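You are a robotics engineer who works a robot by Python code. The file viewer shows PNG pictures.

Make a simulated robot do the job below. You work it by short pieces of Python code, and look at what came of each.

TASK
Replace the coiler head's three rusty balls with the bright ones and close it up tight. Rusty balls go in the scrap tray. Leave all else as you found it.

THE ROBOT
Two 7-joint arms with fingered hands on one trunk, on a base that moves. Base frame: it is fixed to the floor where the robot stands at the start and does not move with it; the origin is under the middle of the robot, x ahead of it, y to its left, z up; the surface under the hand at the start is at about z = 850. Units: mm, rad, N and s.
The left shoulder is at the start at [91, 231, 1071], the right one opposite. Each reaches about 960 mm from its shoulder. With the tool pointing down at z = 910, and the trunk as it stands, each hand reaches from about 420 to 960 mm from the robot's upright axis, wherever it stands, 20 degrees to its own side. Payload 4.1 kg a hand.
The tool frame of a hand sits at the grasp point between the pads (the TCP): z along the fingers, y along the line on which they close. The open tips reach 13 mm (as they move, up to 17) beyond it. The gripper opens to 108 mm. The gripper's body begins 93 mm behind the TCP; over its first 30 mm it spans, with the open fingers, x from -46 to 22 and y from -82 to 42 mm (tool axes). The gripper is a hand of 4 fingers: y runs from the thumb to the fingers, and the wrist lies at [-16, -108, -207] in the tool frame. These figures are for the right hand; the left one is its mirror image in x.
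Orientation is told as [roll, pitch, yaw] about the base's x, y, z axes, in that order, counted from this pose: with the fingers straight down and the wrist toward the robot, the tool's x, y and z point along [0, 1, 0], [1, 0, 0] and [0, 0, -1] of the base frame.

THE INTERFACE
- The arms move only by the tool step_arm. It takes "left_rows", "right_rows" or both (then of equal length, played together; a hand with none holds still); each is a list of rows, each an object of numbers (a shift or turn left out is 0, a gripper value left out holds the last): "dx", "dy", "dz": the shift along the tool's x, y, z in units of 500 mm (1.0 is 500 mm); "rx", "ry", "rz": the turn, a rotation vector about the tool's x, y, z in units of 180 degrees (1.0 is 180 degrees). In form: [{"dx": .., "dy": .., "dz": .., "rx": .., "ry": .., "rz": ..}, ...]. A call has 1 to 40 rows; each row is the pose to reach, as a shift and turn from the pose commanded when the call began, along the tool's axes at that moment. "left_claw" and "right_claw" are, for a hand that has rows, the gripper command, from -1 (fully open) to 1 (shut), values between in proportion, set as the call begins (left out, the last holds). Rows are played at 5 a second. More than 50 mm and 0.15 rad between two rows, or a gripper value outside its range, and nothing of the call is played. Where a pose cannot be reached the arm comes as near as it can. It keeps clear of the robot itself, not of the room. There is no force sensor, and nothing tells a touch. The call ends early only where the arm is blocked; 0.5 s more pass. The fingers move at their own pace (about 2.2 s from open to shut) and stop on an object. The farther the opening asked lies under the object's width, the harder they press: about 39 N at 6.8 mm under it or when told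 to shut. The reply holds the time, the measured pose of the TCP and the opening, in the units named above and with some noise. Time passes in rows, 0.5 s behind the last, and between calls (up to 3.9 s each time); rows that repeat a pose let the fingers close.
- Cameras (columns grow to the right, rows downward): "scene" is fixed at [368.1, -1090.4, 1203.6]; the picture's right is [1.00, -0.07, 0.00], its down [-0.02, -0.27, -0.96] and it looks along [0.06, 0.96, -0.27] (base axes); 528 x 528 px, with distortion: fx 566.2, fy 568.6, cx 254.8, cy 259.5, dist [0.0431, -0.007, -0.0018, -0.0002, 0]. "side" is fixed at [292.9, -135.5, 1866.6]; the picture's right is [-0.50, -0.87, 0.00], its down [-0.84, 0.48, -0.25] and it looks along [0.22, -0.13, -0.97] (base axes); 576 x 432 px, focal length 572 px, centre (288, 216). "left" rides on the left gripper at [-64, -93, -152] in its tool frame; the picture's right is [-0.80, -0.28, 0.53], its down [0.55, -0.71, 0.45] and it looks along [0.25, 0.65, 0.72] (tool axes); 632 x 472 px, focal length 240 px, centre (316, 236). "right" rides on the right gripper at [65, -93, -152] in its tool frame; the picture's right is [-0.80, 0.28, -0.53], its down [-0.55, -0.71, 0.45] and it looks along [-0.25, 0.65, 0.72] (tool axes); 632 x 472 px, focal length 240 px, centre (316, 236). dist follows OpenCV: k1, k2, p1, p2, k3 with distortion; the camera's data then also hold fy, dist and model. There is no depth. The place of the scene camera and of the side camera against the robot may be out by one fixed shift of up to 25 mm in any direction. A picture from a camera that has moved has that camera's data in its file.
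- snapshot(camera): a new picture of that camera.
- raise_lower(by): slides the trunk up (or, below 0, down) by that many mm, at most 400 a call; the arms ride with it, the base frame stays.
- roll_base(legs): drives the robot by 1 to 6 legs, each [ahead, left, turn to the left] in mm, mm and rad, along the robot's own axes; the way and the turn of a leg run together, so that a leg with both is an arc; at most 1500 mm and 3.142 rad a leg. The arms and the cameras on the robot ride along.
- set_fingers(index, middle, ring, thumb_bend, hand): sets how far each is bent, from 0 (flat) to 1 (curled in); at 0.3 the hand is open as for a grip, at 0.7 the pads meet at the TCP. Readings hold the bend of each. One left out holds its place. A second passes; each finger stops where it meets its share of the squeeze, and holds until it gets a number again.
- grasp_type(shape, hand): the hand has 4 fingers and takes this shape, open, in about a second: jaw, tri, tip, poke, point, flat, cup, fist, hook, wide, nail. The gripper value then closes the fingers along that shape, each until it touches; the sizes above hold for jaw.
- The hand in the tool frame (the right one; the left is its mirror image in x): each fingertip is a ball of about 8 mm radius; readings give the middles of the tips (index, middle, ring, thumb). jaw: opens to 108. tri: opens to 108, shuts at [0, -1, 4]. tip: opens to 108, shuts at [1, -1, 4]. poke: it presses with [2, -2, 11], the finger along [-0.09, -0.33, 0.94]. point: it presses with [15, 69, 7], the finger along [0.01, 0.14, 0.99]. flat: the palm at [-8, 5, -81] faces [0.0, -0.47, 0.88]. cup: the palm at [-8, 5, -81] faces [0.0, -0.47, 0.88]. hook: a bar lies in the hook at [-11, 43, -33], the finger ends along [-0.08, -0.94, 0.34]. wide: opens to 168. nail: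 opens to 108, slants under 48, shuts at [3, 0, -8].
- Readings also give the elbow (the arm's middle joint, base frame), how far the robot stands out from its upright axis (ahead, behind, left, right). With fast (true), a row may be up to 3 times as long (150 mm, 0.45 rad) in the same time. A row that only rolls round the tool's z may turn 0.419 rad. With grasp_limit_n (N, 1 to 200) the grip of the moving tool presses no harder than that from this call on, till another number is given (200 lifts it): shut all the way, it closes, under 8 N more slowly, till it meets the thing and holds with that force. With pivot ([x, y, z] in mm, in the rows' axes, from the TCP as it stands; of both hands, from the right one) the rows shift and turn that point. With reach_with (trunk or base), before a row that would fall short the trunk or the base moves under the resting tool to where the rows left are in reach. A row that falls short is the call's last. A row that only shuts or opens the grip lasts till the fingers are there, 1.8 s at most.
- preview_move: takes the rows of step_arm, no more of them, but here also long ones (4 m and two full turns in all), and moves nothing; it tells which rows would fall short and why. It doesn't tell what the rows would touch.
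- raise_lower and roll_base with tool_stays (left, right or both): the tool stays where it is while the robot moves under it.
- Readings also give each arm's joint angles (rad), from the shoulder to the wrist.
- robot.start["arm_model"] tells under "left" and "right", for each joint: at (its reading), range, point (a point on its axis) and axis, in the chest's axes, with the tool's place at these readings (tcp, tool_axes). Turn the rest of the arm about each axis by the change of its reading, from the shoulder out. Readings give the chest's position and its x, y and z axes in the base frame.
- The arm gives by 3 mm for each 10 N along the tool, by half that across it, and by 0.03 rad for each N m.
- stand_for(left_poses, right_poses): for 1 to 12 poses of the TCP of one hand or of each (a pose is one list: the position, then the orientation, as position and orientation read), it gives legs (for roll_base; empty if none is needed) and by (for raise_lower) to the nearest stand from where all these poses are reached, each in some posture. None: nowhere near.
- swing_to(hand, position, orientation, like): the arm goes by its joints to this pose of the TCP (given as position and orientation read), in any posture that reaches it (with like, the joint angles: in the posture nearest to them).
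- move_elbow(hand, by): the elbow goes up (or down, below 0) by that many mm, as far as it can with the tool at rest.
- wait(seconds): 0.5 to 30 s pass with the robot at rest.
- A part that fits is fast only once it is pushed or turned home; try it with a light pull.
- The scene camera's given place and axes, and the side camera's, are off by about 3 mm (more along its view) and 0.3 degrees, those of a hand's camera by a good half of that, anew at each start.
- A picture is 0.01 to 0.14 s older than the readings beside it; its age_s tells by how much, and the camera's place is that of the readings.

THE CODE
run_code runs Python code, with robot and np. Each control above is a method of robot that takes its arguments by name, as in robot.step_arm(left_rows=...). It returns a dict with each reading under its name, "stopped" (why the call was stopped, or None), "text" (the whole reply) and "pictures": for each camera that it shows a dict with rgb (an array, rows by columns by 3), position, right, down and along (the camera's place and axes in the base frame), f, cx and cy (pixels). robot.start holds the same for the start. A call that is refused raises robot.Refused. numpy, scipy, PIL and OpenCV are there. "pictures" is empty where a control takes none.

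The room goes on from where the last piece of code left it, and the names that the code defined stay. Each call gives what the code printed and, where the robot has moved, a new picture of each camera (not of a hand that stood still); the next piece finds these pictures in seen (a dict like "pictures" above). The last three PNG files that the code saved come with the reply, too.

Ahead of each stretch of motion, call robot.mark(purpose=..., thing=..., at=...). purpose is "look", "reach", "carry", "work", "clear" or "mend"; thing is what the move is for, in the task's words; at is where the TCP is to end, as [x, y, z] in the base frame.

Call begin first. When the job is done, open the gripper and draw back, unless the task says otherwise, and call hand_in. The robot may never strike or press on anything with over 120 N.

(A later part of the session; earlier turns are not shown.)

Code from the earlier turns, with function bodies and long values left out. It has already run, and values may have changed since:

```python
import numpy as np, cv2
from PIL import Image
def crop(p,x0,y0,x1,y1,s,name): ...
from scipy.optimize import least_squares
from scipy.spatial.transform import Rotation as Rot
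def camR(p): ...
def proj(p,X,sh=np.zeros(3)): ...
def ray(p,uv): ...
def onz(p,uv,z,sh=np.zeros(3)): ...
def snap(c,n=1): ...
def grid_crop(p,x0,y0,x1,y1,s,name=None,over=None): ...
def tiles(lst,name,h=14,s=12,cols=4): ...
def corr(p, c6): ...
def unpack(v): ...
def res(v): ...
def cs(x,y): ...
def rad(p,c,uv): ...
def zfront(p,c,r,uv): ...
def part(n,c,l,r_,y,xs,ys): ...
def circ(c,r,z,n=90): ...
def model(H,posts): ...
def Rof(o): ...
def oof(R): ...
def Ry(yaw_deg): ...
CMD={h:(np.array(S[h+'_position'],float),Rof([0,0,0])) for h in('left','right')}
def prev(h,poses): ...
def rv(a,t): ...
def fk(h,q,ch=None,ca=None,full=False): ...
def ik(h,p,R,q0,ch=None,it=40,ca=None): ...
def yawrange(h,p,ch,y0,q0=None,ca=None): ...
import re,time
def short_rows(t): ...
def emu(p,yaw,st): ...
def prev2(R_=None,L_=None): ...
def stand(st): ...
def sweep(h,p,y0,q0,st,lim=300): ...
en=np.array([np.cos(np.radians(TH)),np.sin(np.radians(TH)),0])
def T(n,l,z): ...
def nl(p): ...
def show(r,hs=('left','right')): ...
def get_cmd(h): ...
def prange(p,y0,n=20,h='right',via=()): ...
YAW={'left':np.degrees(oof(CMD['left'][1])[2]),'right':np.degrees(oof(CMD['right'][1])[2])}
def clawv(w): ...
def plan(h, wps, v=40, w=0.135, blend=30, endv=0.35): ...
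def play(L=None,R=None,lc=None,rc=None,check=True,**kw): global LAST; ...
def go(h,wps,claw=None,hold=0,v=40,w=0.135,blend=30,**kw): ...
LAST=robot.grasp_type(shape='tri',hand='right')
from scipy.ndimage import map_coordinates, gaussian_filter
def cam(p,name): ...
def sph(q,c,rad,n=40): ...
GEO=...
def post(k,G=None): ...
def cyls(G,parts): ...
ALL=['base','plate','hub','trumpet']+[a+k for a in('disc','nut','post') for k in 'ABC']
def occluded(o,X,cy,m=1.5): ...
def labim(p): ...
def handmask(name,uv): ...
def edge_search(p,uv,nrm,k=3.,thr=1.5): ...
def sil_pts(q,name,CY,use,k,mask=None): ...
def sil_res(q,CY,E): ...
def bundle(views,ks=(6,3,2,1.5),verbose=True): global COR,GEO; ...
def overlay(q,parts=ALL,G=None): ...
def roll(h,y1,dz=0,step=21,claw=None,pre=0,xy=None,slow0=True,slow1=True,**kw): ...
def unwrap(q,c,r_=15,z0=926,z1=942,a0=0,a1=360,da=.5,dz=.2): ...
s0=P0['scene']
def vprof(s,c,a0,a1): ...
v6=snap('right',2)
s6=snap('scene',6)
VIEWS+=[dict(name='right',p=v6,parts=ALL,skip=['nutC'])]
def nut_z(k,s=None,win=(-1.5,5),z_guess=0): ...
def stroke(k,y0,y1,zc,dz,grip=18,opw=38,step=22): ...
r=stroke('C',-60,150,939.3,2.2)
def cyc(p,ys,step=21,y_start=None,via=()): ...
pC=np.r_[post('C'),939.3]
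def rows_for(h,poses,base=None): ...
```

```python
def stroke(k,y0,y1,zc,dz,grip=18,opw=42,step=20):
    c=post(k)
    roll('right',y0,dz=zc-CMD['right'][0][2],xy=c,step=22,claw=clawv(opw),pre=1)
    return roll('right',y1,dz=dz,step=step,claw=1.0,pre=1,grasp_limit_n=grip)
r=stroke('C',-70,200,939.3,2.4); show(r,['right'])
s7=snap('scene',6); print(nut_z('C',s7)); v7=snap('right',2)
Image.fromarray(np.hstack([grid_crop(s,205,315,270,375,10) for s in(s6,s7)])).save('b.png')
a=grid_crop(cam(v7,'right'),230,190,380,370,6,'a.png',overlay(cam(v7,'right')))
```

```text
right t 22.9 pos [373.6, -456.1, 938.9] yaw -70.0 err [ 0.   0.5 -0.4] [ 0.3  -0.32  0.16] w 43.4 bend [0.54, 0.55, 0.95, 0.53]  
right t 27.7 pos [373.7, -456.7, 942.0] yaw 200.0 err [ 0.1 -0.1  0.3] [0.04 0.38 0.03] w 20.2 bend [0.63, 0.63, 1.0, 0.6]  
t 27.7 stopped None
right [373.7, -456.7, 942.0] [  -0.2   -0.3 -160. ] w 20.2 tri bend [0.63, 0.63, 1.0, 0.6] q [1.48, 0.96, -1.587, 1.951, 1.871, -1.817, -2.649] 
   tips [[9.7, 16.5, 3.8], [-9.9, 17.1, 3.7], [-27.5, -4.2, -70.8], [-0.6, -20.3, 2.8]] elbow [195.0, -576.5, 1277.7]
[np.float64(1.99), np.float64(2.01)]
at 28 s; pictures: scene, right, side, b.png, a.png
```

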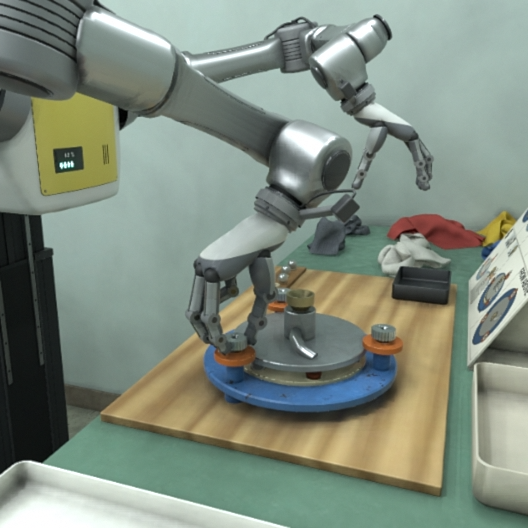

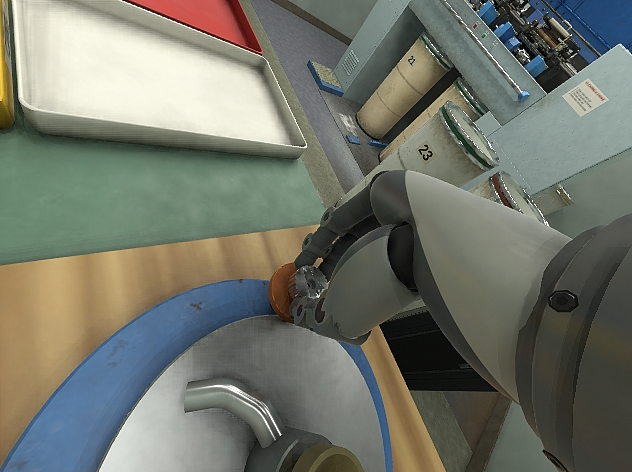

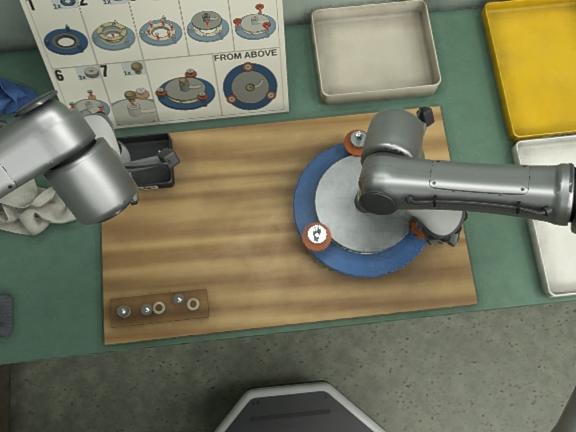

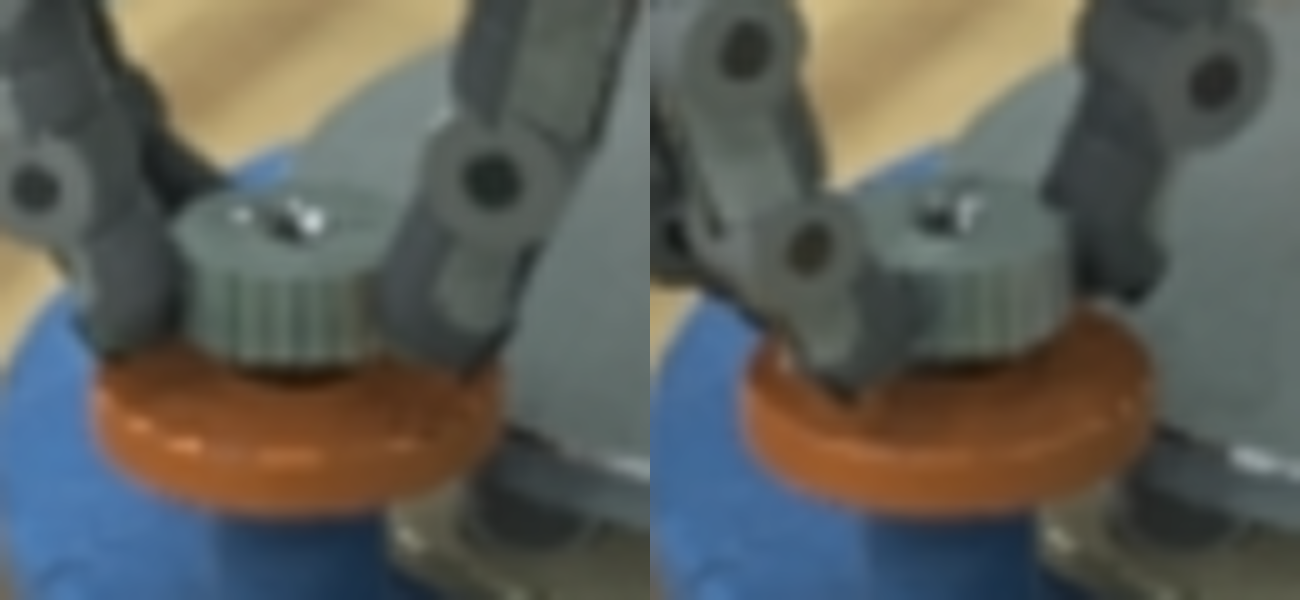

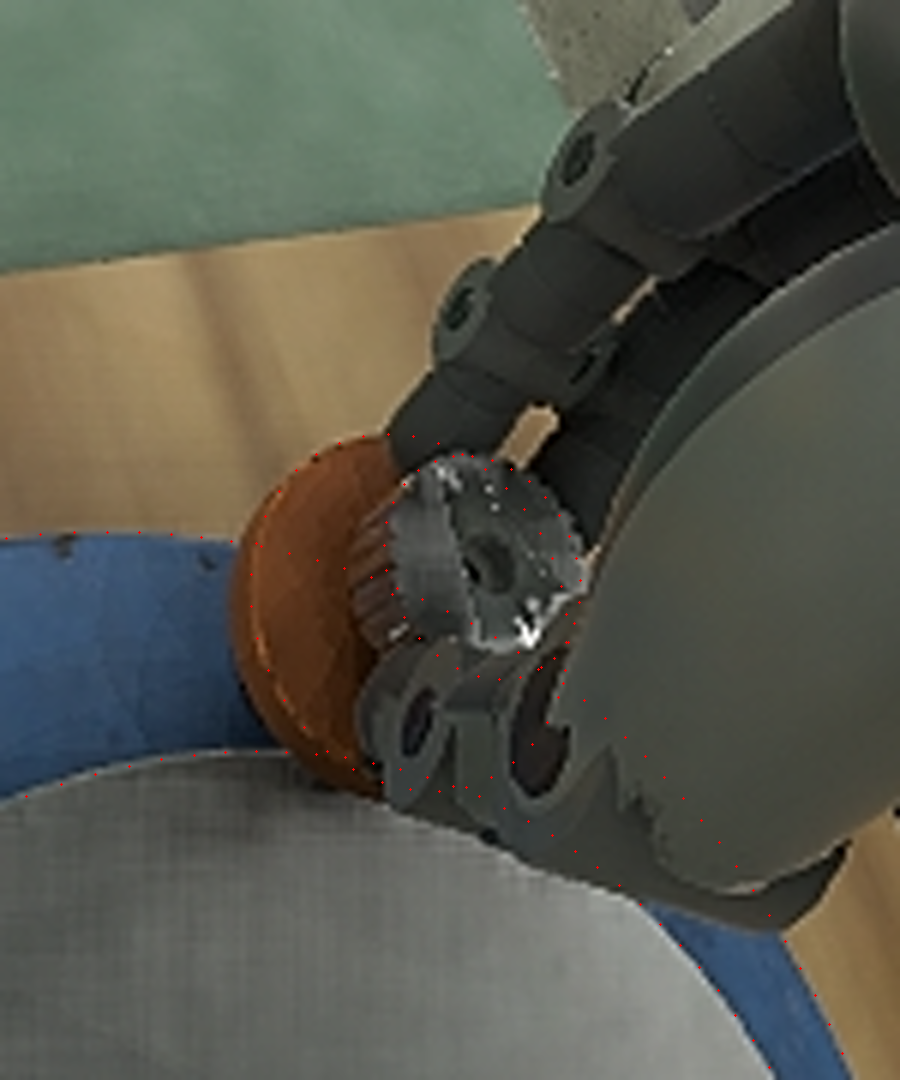

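```python
VIEWS+=[dict(name='right',p=v7,parts=ALL,skip=['nutC'])]
hC=1.7; turnsC=475
for i in range(4):
    r=stroke('C',-70,200,938.5+hC,2.8); turnsC+=270
    s=snap('scene',6); nz=nut_z('C',s,z_guess=hC+.3,win=(-.5,4.5)); h=np.mean(nz)-.3
    print('deg',turnsC,'height',np.round(nz,2),'rise',round(h-hC,2),r['right_fingertips']); d=h-hC; hC=h
    if d>1.45 or d<.5: break
v8=snap('right',2)
Image.fromarray(np.hstack([grid_crop(s_,205,315,270,375,10) for s_ in(s7,s)])).save('b.png')
a=grid_crop(cam(v8,'right'),230,190,380,370,6,'a.png',overlay(cam(v8,'right')))
```

```text
right t 32.5 pos [374.5, -458.2, 941.1] yaw -70.0 err [ 0.9 -1.6  0.9] [ 0.13 -0.2   0.04] w 43.8 bend [0.55, 0.54, 0.95, 0.53]  
right t 37.5 pos [373.5, -457.2, 942.4] yaw 200.0 err [-0.1 -0.6 -0.6] [-0.04  0.29  0.14] w 22.7 bend [0.63, 0.63, 1.0, 0.6]  
deg 745 height [2.59 3.16] rise 0.88 [[9.0, 17.2, 4.6], [-10.7, 18.4, 3.8], [-27.0, -4.0, -71.7], [-0.8, -20.4, 2.4]]
right t 42.5 pos [373.5, -456.5, 941.8] yaw -70.0 err [-0.1  0.1  0.7] [ 0.06 -0.16  0.1 ] w 43.9 bend [0.54, 0.55, 0.95, 0.53]  
right t 47.2 pos [373.1, -457.1, 942.6] yaw 200.0 err [-0.5 -0.5 -1.3] [ 0.15 -0.07 -0.08] w 20.6 bend [0.63, 0.63, 1.0, 0.61]  
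deg 1015 height [3.39 4.01] rise 0.83 [[9.7, 17.0, 3.8], [-10.5, 18.5, 4.1], [-26.3, -5.1, -71.2], [-1.0, -20.4, 3.3]]
right t 52.2 pos [374.6, -455.5, 942.7] yaw -70.0 err [1.  1.1 0.8] [ 0.07 -0.03  0.16] w 43.4 bend [0.54, 0.55, 0.95, 0.53]  
right t 57.6 pos [372.9, -456.3, 944.0] yaw 200.0 err [-0.7  0.3 -0.7] [ 0.25  0.15 -0.03] w 19.4 bend [0.62, 0.64, 1.0, 0.6]  
deg 1285 height [4.44 4.56] rise 0.8 [[10.2, 16.5, 5.1], [-10.1, 15.8, 3.7], [-26.5, -5.2, -70.7], [-1.1, -19.9, 3.8]]
right t 62.9 pos [374.0, -456.6, 944.1] yaw -70.0 err [ 0.4 -0.   1.4] [ 0.15 -0.25  0.04] w 43.7 bend [0.54, 0.54, 0.95, 0.54]  
right t 68.0 pos [372.8, -456.8, 946.4] yaw 200.0 err [-0.8 -0.2  0.9] [ 0.13 -0.01  0.2 ] w 21.4 bend [0.63, 0.63, 1.0, 0.6]  
deg 1555 height [7.14 7.21] rise 2.68 [[10.2, 16.3, 5.0], [-10.0, 17.2, 3.7], [-26.5, -4.2, -71.2], [-1.0, -19.9, 2.8]]
at 68 s; pictures: scene, right, side, b.png, a.png
```

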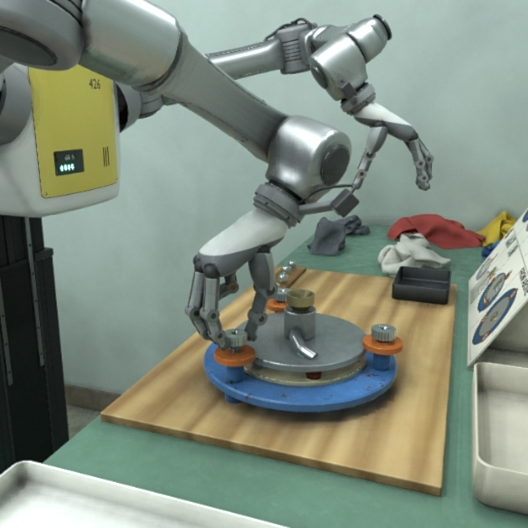

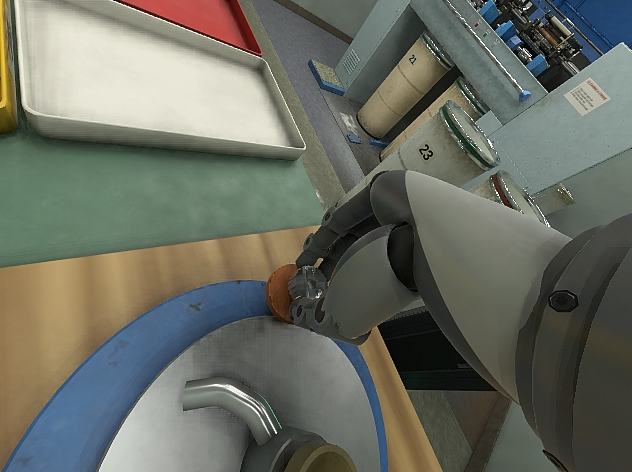

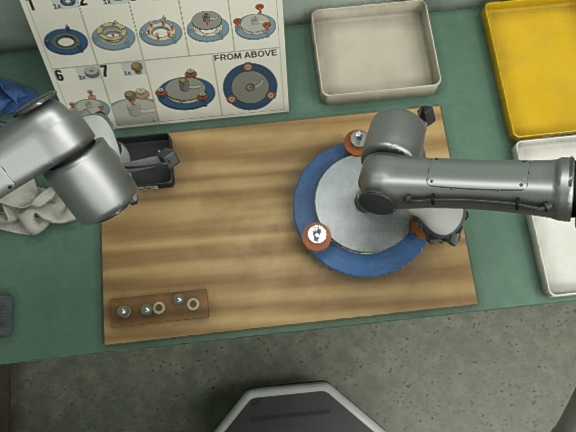

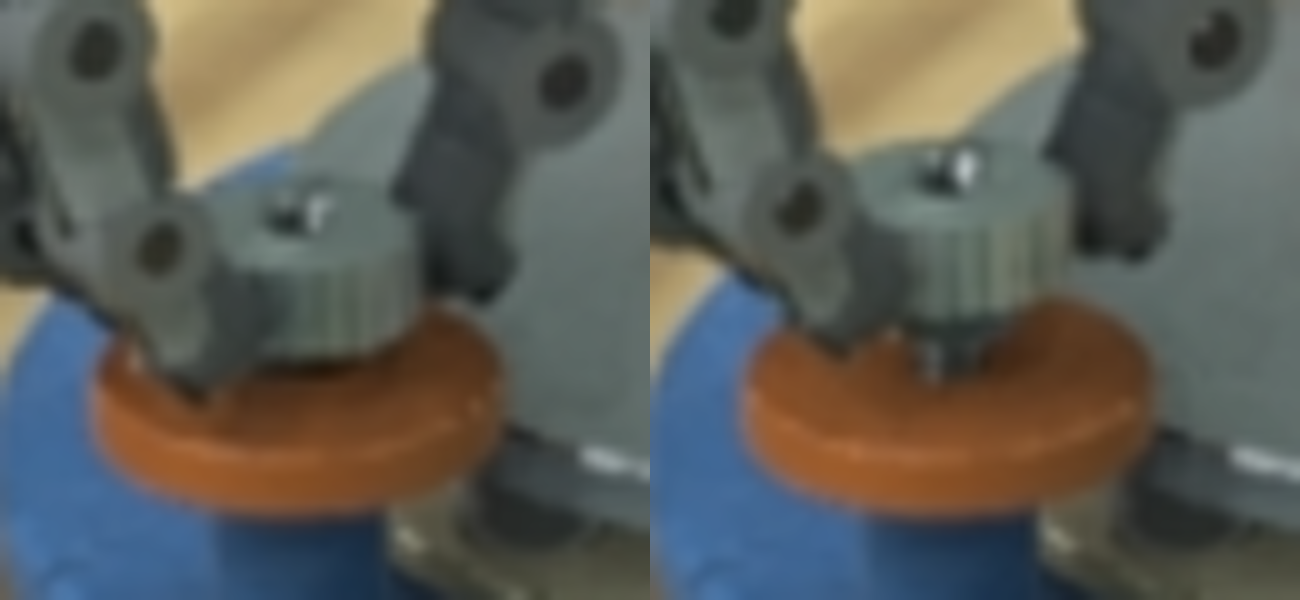

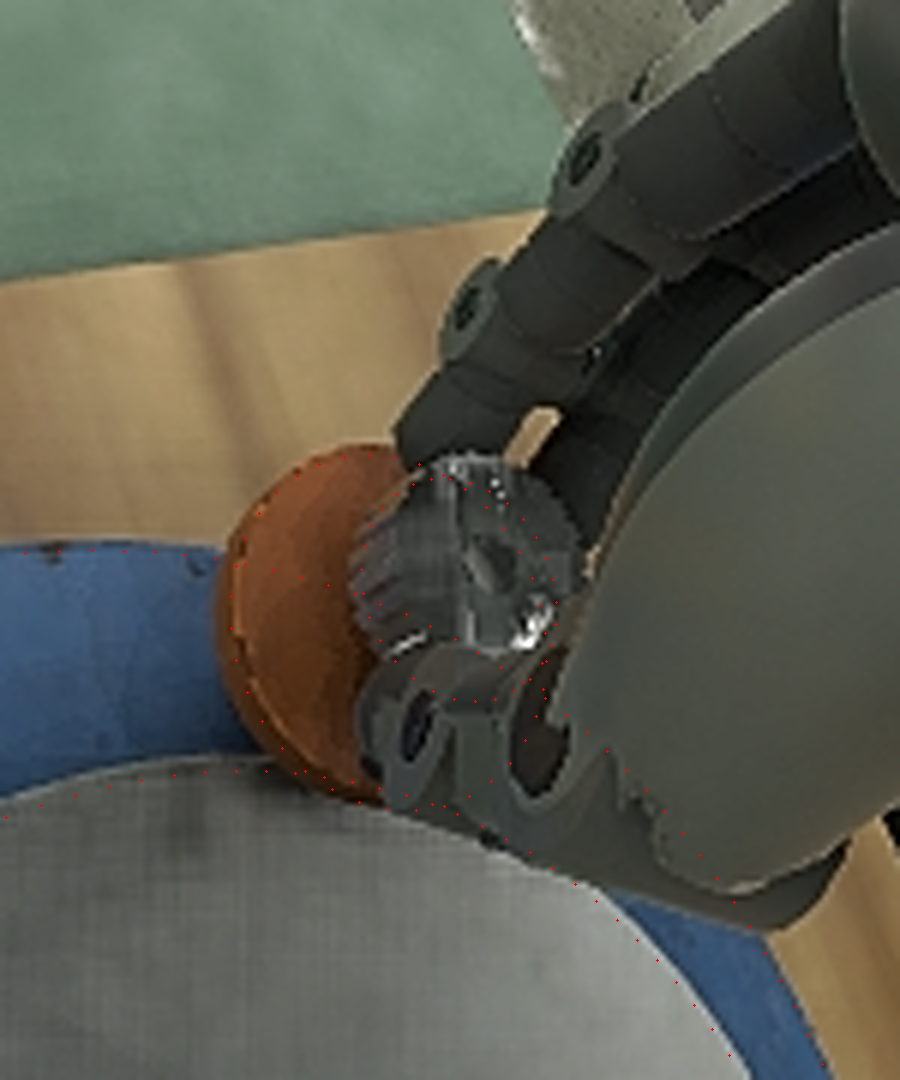

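```python
SP={'C':T(490,15,0)[:2],'A':T(575,15,0)[:2],'B':T(660,15,0)[:2]}; print(SP)
robot.mark(purpose='carry',thing='knurled nut (near right)',at=[*map(float,SP['C']),876.])
zgC=CMD['right'][0][2]
r=go('right',[(CMD['right'][0]+[0,0,24],200)],v=10); print(r['right_fingertips'])
s=snap('scene',6); v9=snap('right',2)
grid_crop(cam(s,'scene'),200,295,275,375,12,'b.png')
a=grid_crop(cam(v9,'right'),230,190,380,370,6,'a.png',overlay(cam(v9,'right')))
```

```text
{'C': array([ 454.70388739, -183.21947166]), 'A': array([ 532.53520782, -217.38503268]), 'B': array([ 610.36652825, -251.55059369])}
right t 69.3 pos [373.3, -457.2, 969.7] yaw 200.0 err [-0.3 -0.6  0.2] [-0.07  0.03  0.09] w 21.3 bend [0.64, 0.64, 1.0, 0.6]  
[[9.8, 16.0, 3.8], [-9.1, 17.0, 5.0], [-26.5, -4.2, -71.2], [-0.4, -21.3, 2.2]]
at 69 s; pictures: scene, right, side, b.png, a.png
```

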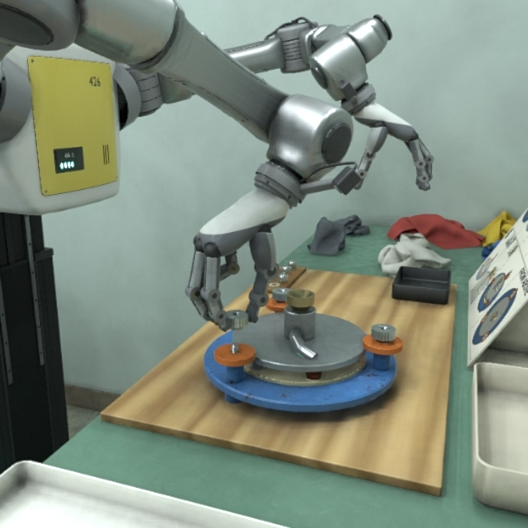

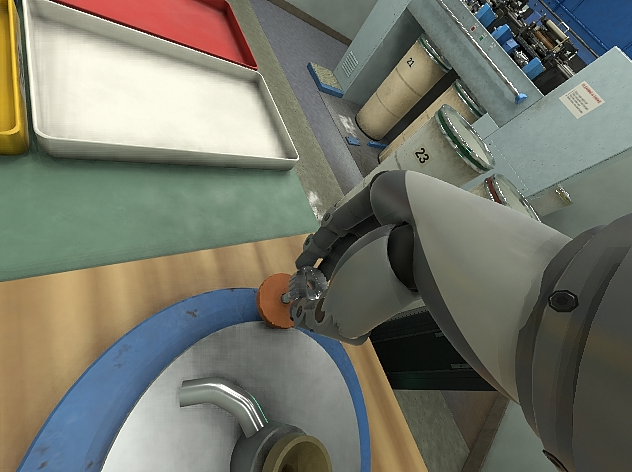

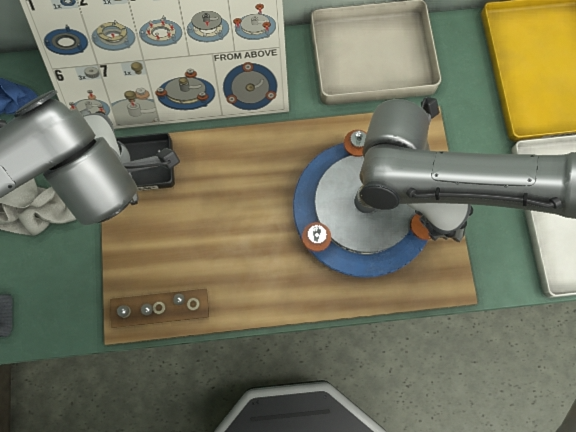

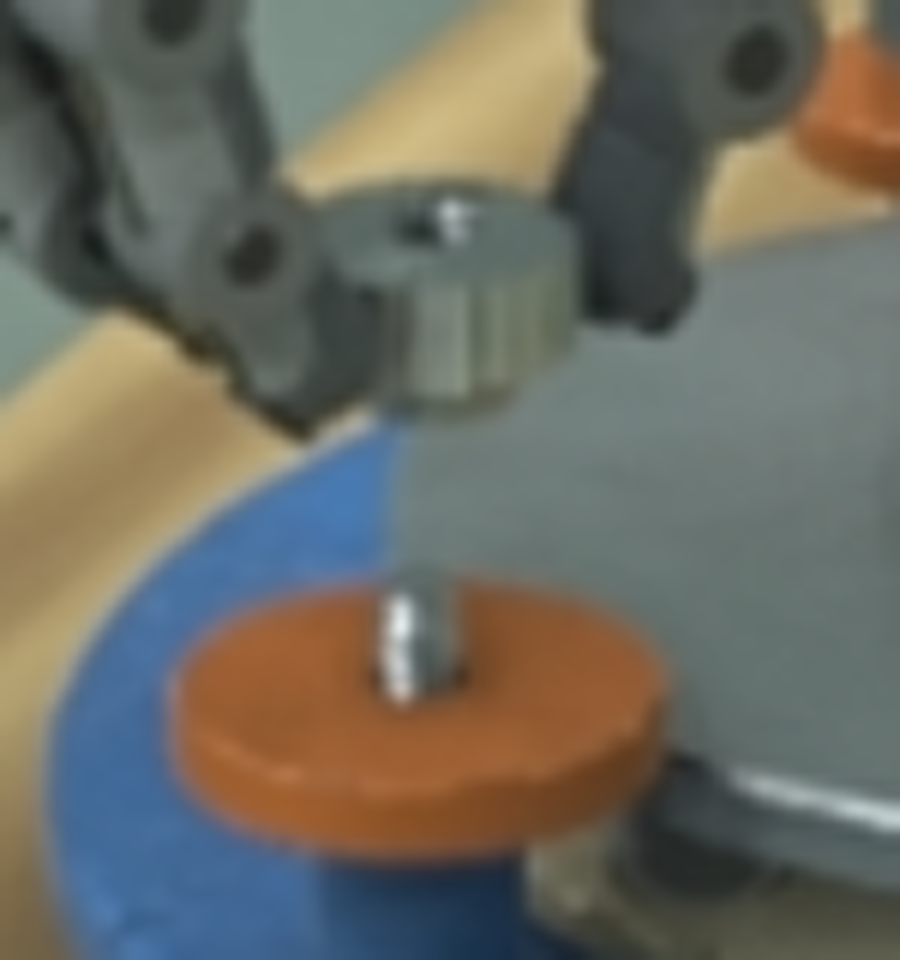

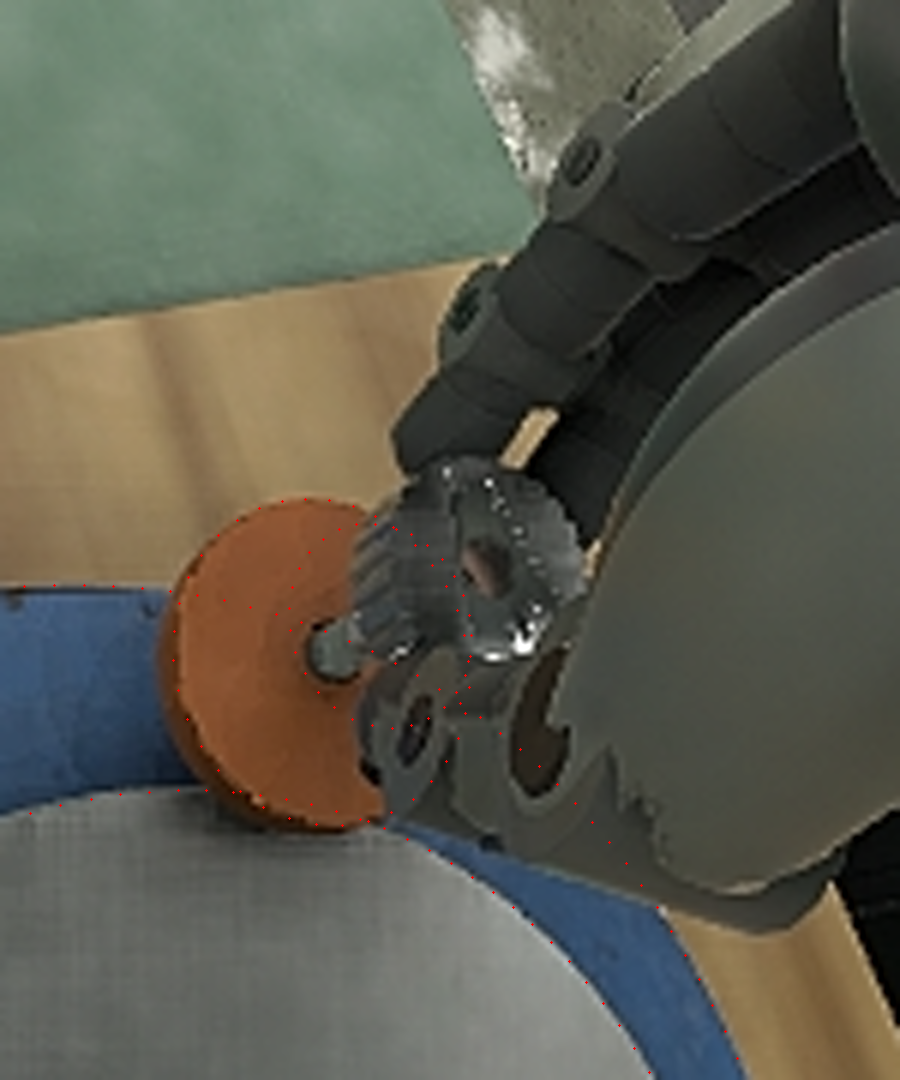

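```python
def fit_cyl(views,c0,z1,r_,hgt,ks=(4,2,1.2),free_z=True,toponly=False,sig=None,draw=None):
    # views: list of (corrected picture, mask function or None); upright cylinder of known size
    x=np.r_[c0,z1].astype(float); x0=x.copy()
    for k in ks:
        E=[]
        for q,mk in views:
            labim(q); e=sil_pts(q,'x',{'o':(x[:2],r_,x[2]-hgt,x[2])},['o'],k*(q['f']/np.linalg.norm(q['position']-x))/1.2,mk or (lambda uv:np.zeros(len(uv),bool)))
            E.append(e)
        def res(x):
            r=np.concatenate([sil_res(q,{'o':(x[:2],r_,x[2]-hgt,x[2])},e) for (q,mk),e in zip(views,E)])/.4
            return np.r_[np.sign(r)*np.sqrt(np.log1p(r*r)),(x-x0)/(np.array(sig) if sig is not None else np.array([5,5,5 if free_z else .01]))]
        s=least_squares(res,x); x=s.x
    return x,E,np.sqrt(np.diag(np.linalg.inv(s.jac.T@s.jac)))
print(nut_z('C',s,z_guess=18,win=(-2,2)) if False else '')
q=cam(s,'scene'); qh=cam(v9,'right')
pt=CMD['right'][0]
cs_=np.r_[pt[:2]+[1.5,0],pt[2]+1.7]
ov=lambda q,c,r_=15,h=11.2:[(proj(q,circ(c,r_,c[2],48)),(255,0,0)),(proj(q,circ(c,r_,c[2]-h,48)),(0,255,0)),(proj(q,circ(c,4,c[2],16)),(255,255,0))]
# hole centre seen in both cameras
def tri(obs_):
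    A_=np.zeros((3,3));b=np.zeros(3)
    for q,uv in obs_:
        d=ray(q,uv); w=q['f']/np.linalg.norm(q['position']-[460,-300,900]); M_=(np.eye(3)-np.outer(d,d))*w*w; A_+=M_; b+=M_@q['position']
    return np.linalg.solve(A_,b)
X_=tri([(q,(200+441/12,295+228/12)),(qh,(230+486/6,190+566/6))]); print(X_,X_-pt,Ry(200).T@(X_-pt))
Image.fromarray(np.hstack([grid_crop(q,212,295,262,345,14,None,ov(q,X_)),grid_crop(qh,283,260,333,310,14,None,ov(qh,X_))])).save('a.png')
```

```text
[ 376.15713652 -456.78304385  971.8713546 ] [ 2.57706071 -0.2170958   2.3713546 ] [ 1.08540999 -2.3473938  -2.3713546 ]
at 69 s; pictures: a.png
```

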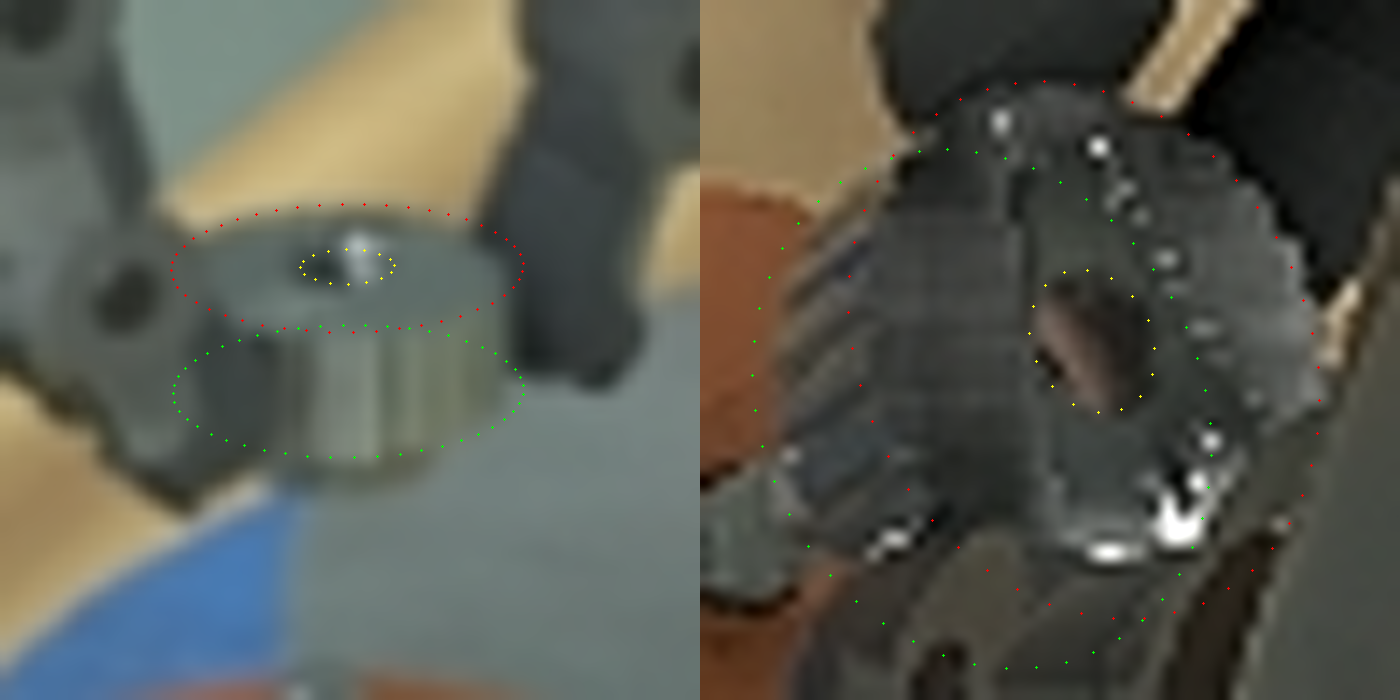

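```python
p=CMD['right'][0]
r=go('right',[(np.r_[p[:2],1010],190),(np.r_[SP['C'],1000],120),(np.r_[SP['C'],895],110)],w=0.145,blend=45)
r=go('right',[(np.r_[SP['C'],874.8],110)],v=8)
v10=snap('right',2)
robot.mark(purpose='clear',thing='knurled nut (near right)',at=[*map(float,SP['C']),920.])
r=go('right',[(np.r_[SP['C'],874.8],110)],claw=clawv(44))
v11=snap('right',2)
Image.fromarray(np.hstack([grid_crop(v,260,230,360,340,7) for v in(v10,v11)])).save('a.png')
```

```text
right t 73.4 pos [454.1, -182.9, 896.4] yaw 110.0 err [-0.6  0.3  1.4] [-0.06  0.16  0.29] w 21.9 bend [0.63, 0.63, 1.0, 0.6]  
right t 74.7 pos [453.5, -184.1, 875.7] yaw 110.0 err [-1.2 -0.9  0.9] [-0.06  0.16  0.29] w 23.5 bend [0.64, 0.64, 1.0, 0.59]  
right t 76.2 pos [454.9, -183.9, 875.9] yaw 110.0 err [ 0.2 -0.7  1.1] [-0.06  0.16  0.29] w 45.0 bend [0.53, 0.53, 0.95, 0.53]
at 76 s; pictures: scene, right, side, a.png
```

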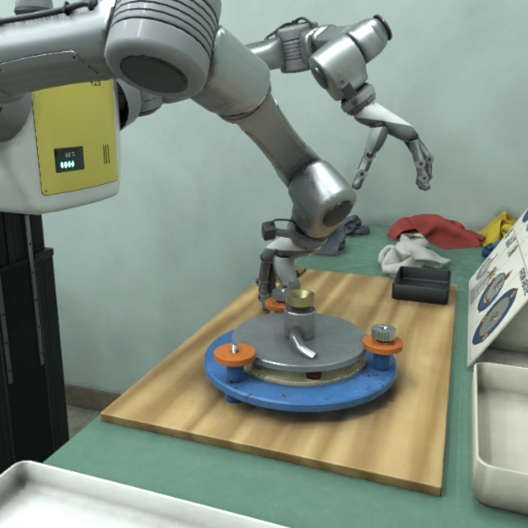

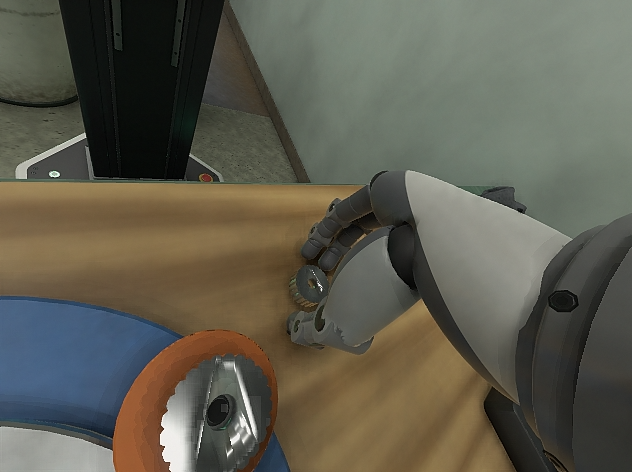

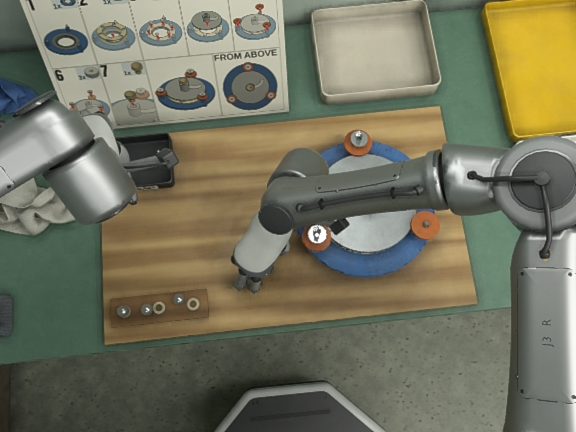

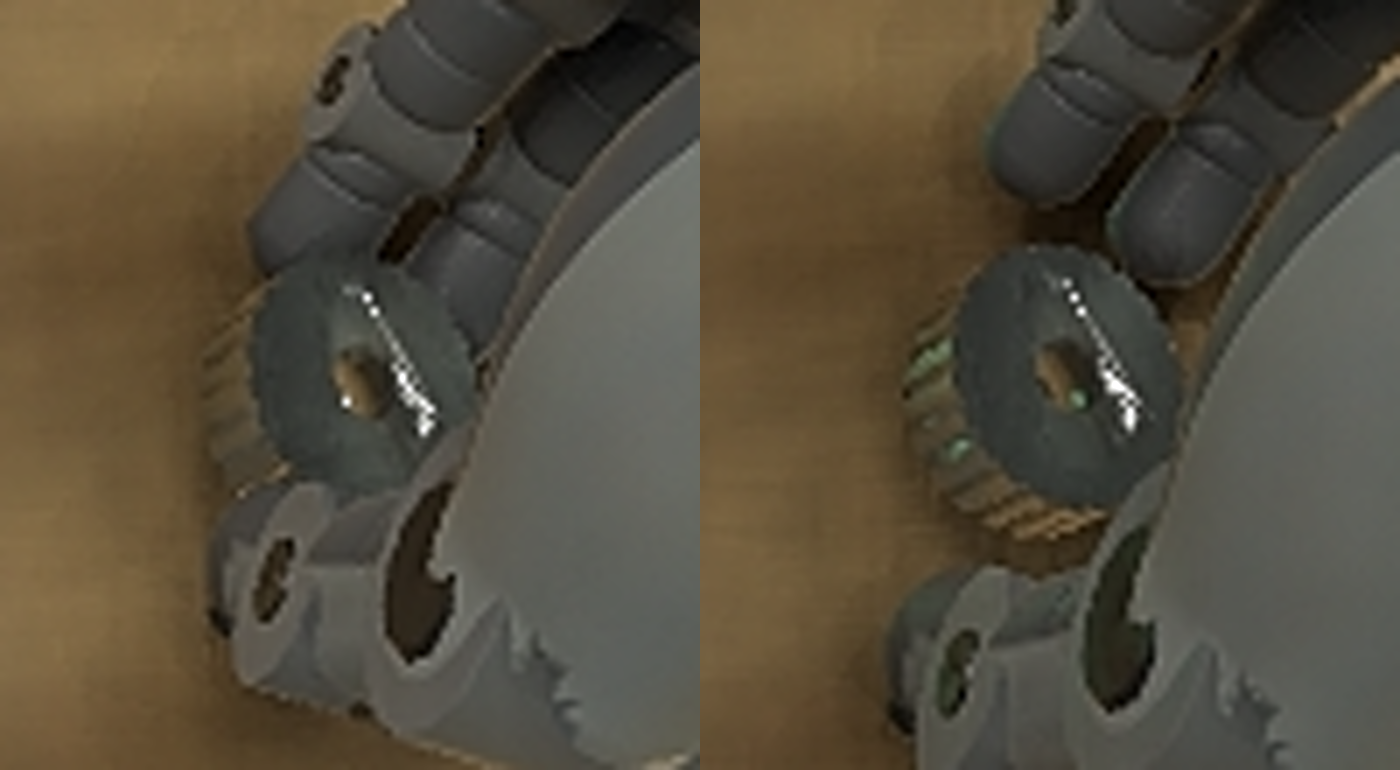

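```python
print(LAST['right_joint angles'],LAST['right_elbow'])
def inhand_mask(w):
    # hides the hand's body; leaves the gap between the fingertips
    poly=np.array([[632,200],[420,160],[385,225],[345,255],[331,280],[327,300],[318,308],[300,312],[283,322],[283,350],[345,362],[400,345],[520,420],[540,472],[632,472]],np.float32)
    return lambda uv:np.array([cv2.pointPolygonTest(poly,(float(a),float(b)),True)>=-1 for a,b in uv])
q=cam(v11,'right'); x,E_,sd=fit_cyl([(q,inhand_mask(44))],SP['C'],877.5,14.85,11.1,free_z=False); print(x,sd,x[:2]-SP['C'])
NUT={'C':x[:2]}
grid_crop(q,275,250,345,320,10,'a.png',ov(q,x)+[(E_[0][0][3],(0,255,255))])
C_=post('C')
robot.mark(purpose='reach',thing='orange disc (near right)',at=[*map(float,C_),923.])
p=CMD['right'][0]
r=go('right',[(np.r_[p[:2],1000],112),(np.r_[C_,1000],126),(np.r_[C_,945],126)],claw=clawv(68),w=.145,blend=45)
r=go('right',[(np.r_[C_,922.6],126)],v=12)
v12=snap('right',2); s=snap('scene',4)
grid_crop(cam(s,'scene'),195,300,280,385,10,'b.png')
grid_crop(cam(v12,'right'),230,190,380,370,6,'c.png',overlay(cam(v12,'right'),[n for n in ALL if n!='nutC']))
```

```text
[1.627, 0.595, -1.789, 1.785, 2.34, -0.757, -1.34] [300.8, -469.9, 1284.0]
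[ 454.70178764 -183.98086509  877.50004304] [0.13103942 0.11468087 0.00999917] [-0.00209974 -0.76139343]
right t 79.8 pos [372.5, -457.0, 945.5] yaw 126.0 err [-1.1 -0.4  0.5] [-0.22 -0.09 -0.06] w 65.5 bend [0.45, 0.45, 0.95, 0.47]  
right t 80.7 pos [373.2, -456.9, 922.3] yaw 126.0 err [-0.4 -0.3 -0.3] [-0.13 -0.02 -0.06] w 65.5 bend [0.45, 0.45, 0.95, 0.47]
at 81 s; pictures: scene, right, side, a.png, b.png, c.png
```

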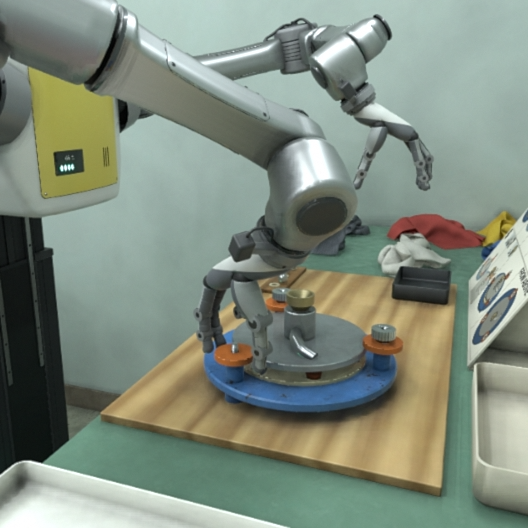

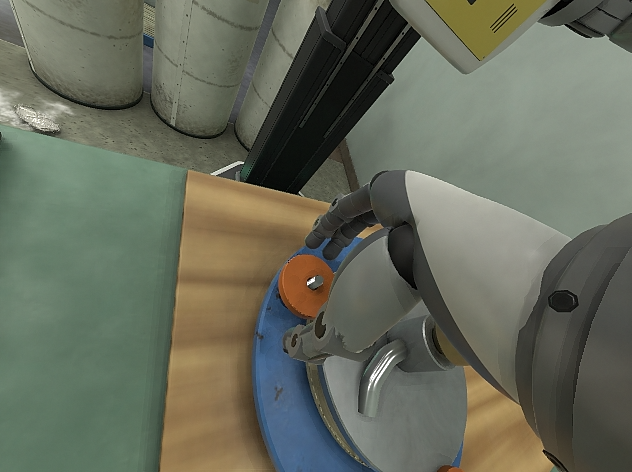

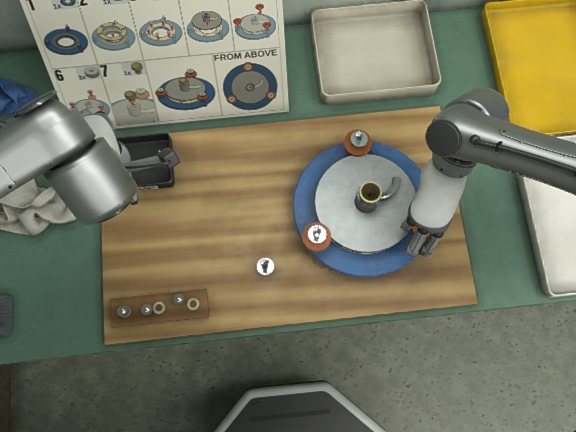

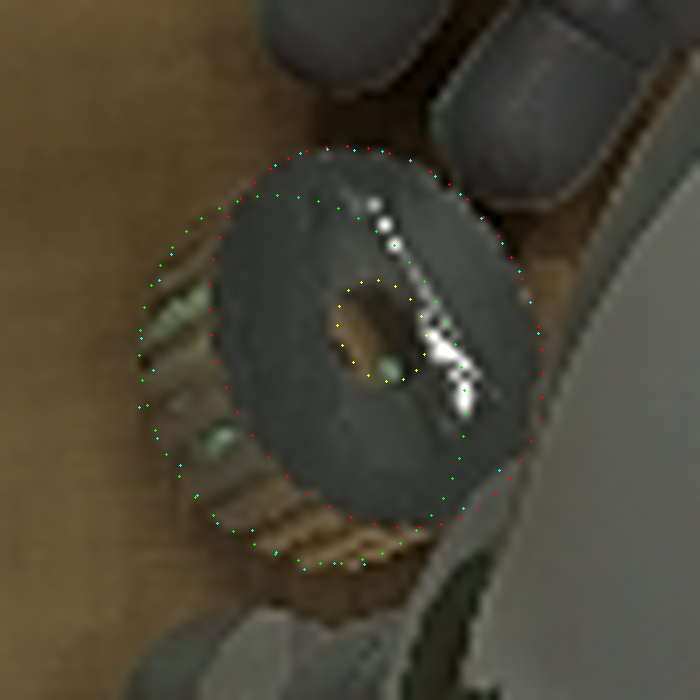

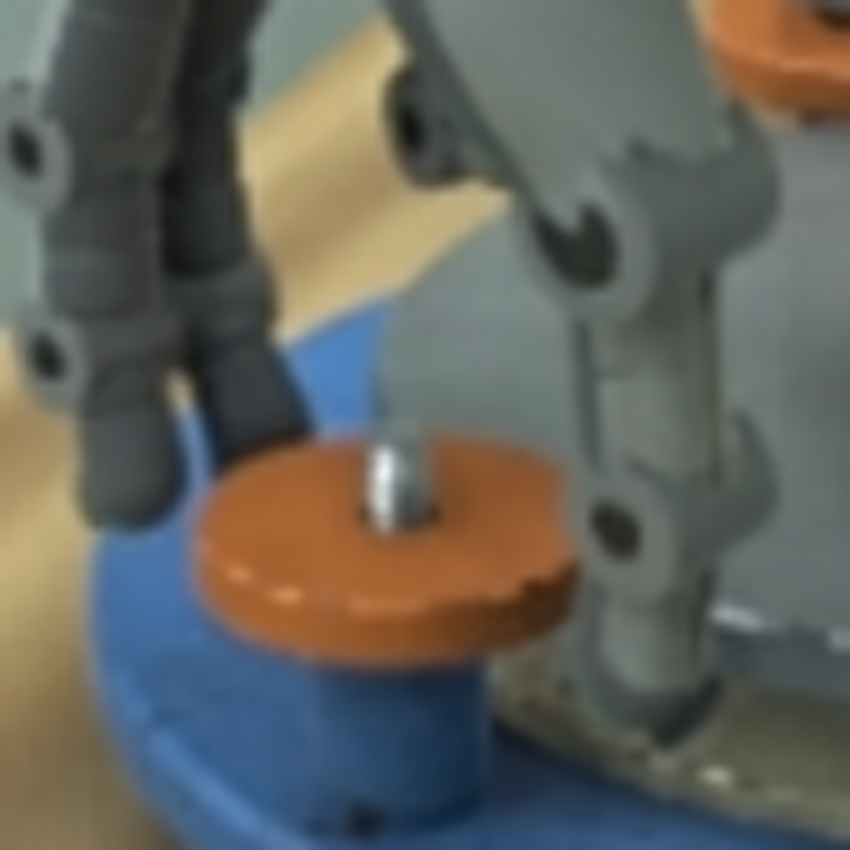

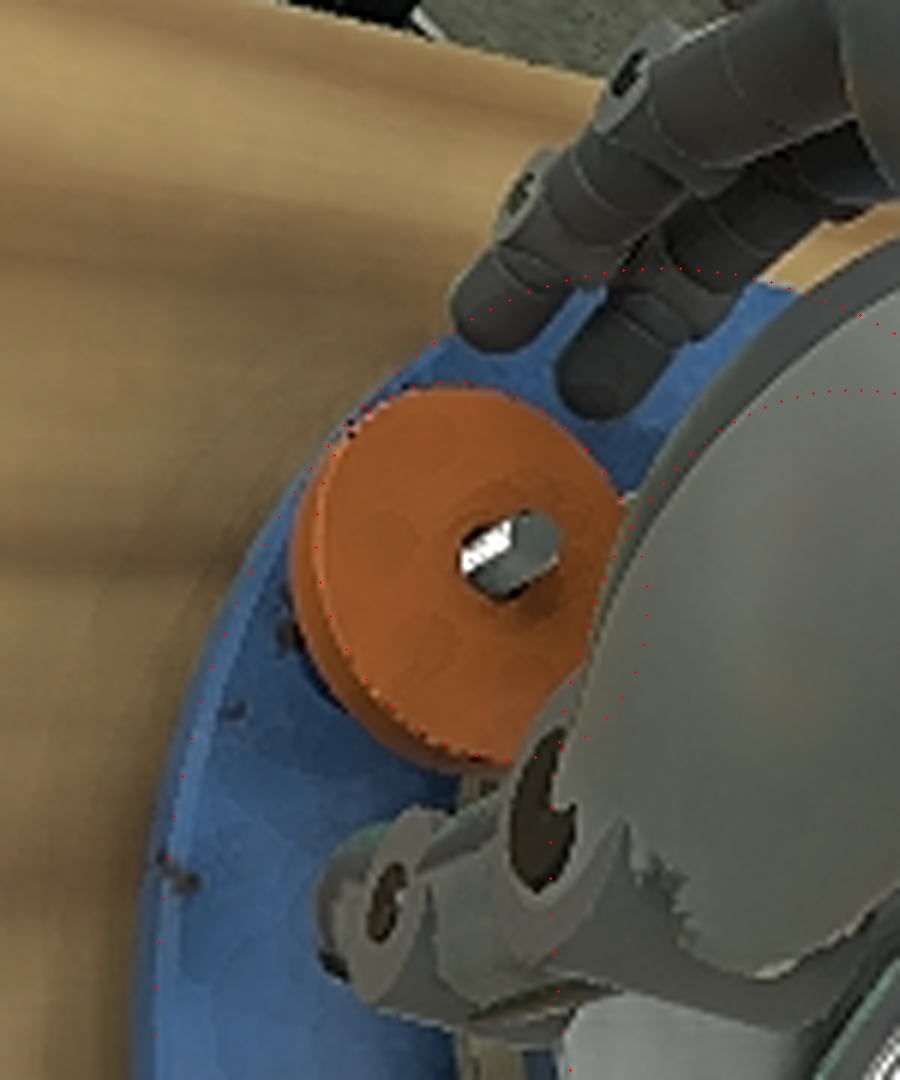

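```python
r=go('right',[(np.r_[C_,922.6],126)],claw=1.0,grasp_limit_n=10); print(r['right_fingertips'])
robot.mark(purpose='carry',thing='orange disc (near right)',at=[*map(float,NUT['C']),885.])
r=go('right',[(np.r_[C_,955],126)],v=9); print(r['right_fingertips'])
v13=snap('right',2); s=snap('scene',6)
qh=cam(v13,'right'); q=cam(s,'scene')
def orange_mask(q,rad=3):
    # keeps only outline points that have orange close by
    lab=labim(q); m=((lab[...,1]>14)&(lab[...,2]>14)&(lab[...,1]>.45*lab[...,2])).astype(np.uint8); d=cv2.distanceTransform(1-m,cv2.DIST_L2,3)
    return lambda uv:map_coordinates(d,[uv[:,1]-.5,uv[:,0]-.5],order=1,mode='nearest')>rad
mh=inhand_mask(50)
x,E_,sd=fit_cyl([(qh,mh)],C_,955.2,24.87,6.85,ks=(3,2,1.2),sig=(3,3,1)); print(x,sd,Ry(126).T@(x-CMD['right'][0]))
Image.fromarray(np.hstack([grid_crop(q,195,300,280,385,9,None,ov(q,x,24.87,6.85)),grid_crop(qh,265,243,350,328,9,None,ov(qh,x,24.87,6.85)+[(E_[0][0][3],(0,255,255))])])).save('a.png')
```

```text
right t 82.6 pos [373.1, -456.8, 922.5] yaw 126.0 err [-0.5 -0.2 -0.1] [-0.13 -0.02 -0.06] w 42.2 bend [0.54, 0.54, 0.99, 0.55]  
[[10.1, 27.8, 3.4], [-9.3, 28.7, 3.2], [-27.3, -7.0, -65.8], [-3.1, -30.0, 3.0]]
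right t 84.1 pos [372.9, -457.2, 955.8] yaw 126.0 err [-0.7 -0.6  0.8] [-0.22 -0.09 -0.06] w 42.8 bend [0.55, 0.55, 1.0, 0.54]  
[[10.1, 27.8, 3.4], [-9.3, 28.7, 3.2], [-27.1, -4.5, -71.3], [-2.7, -30.8, 3.6]]
[ 374.06022594 -456.51738324  956.02497796] [0.17117933 0.43389017 0.64602958] [-0.41699529 -0.24293541 -1.02497796]
at 84 s; pictures: scene, right, side, a.png
```

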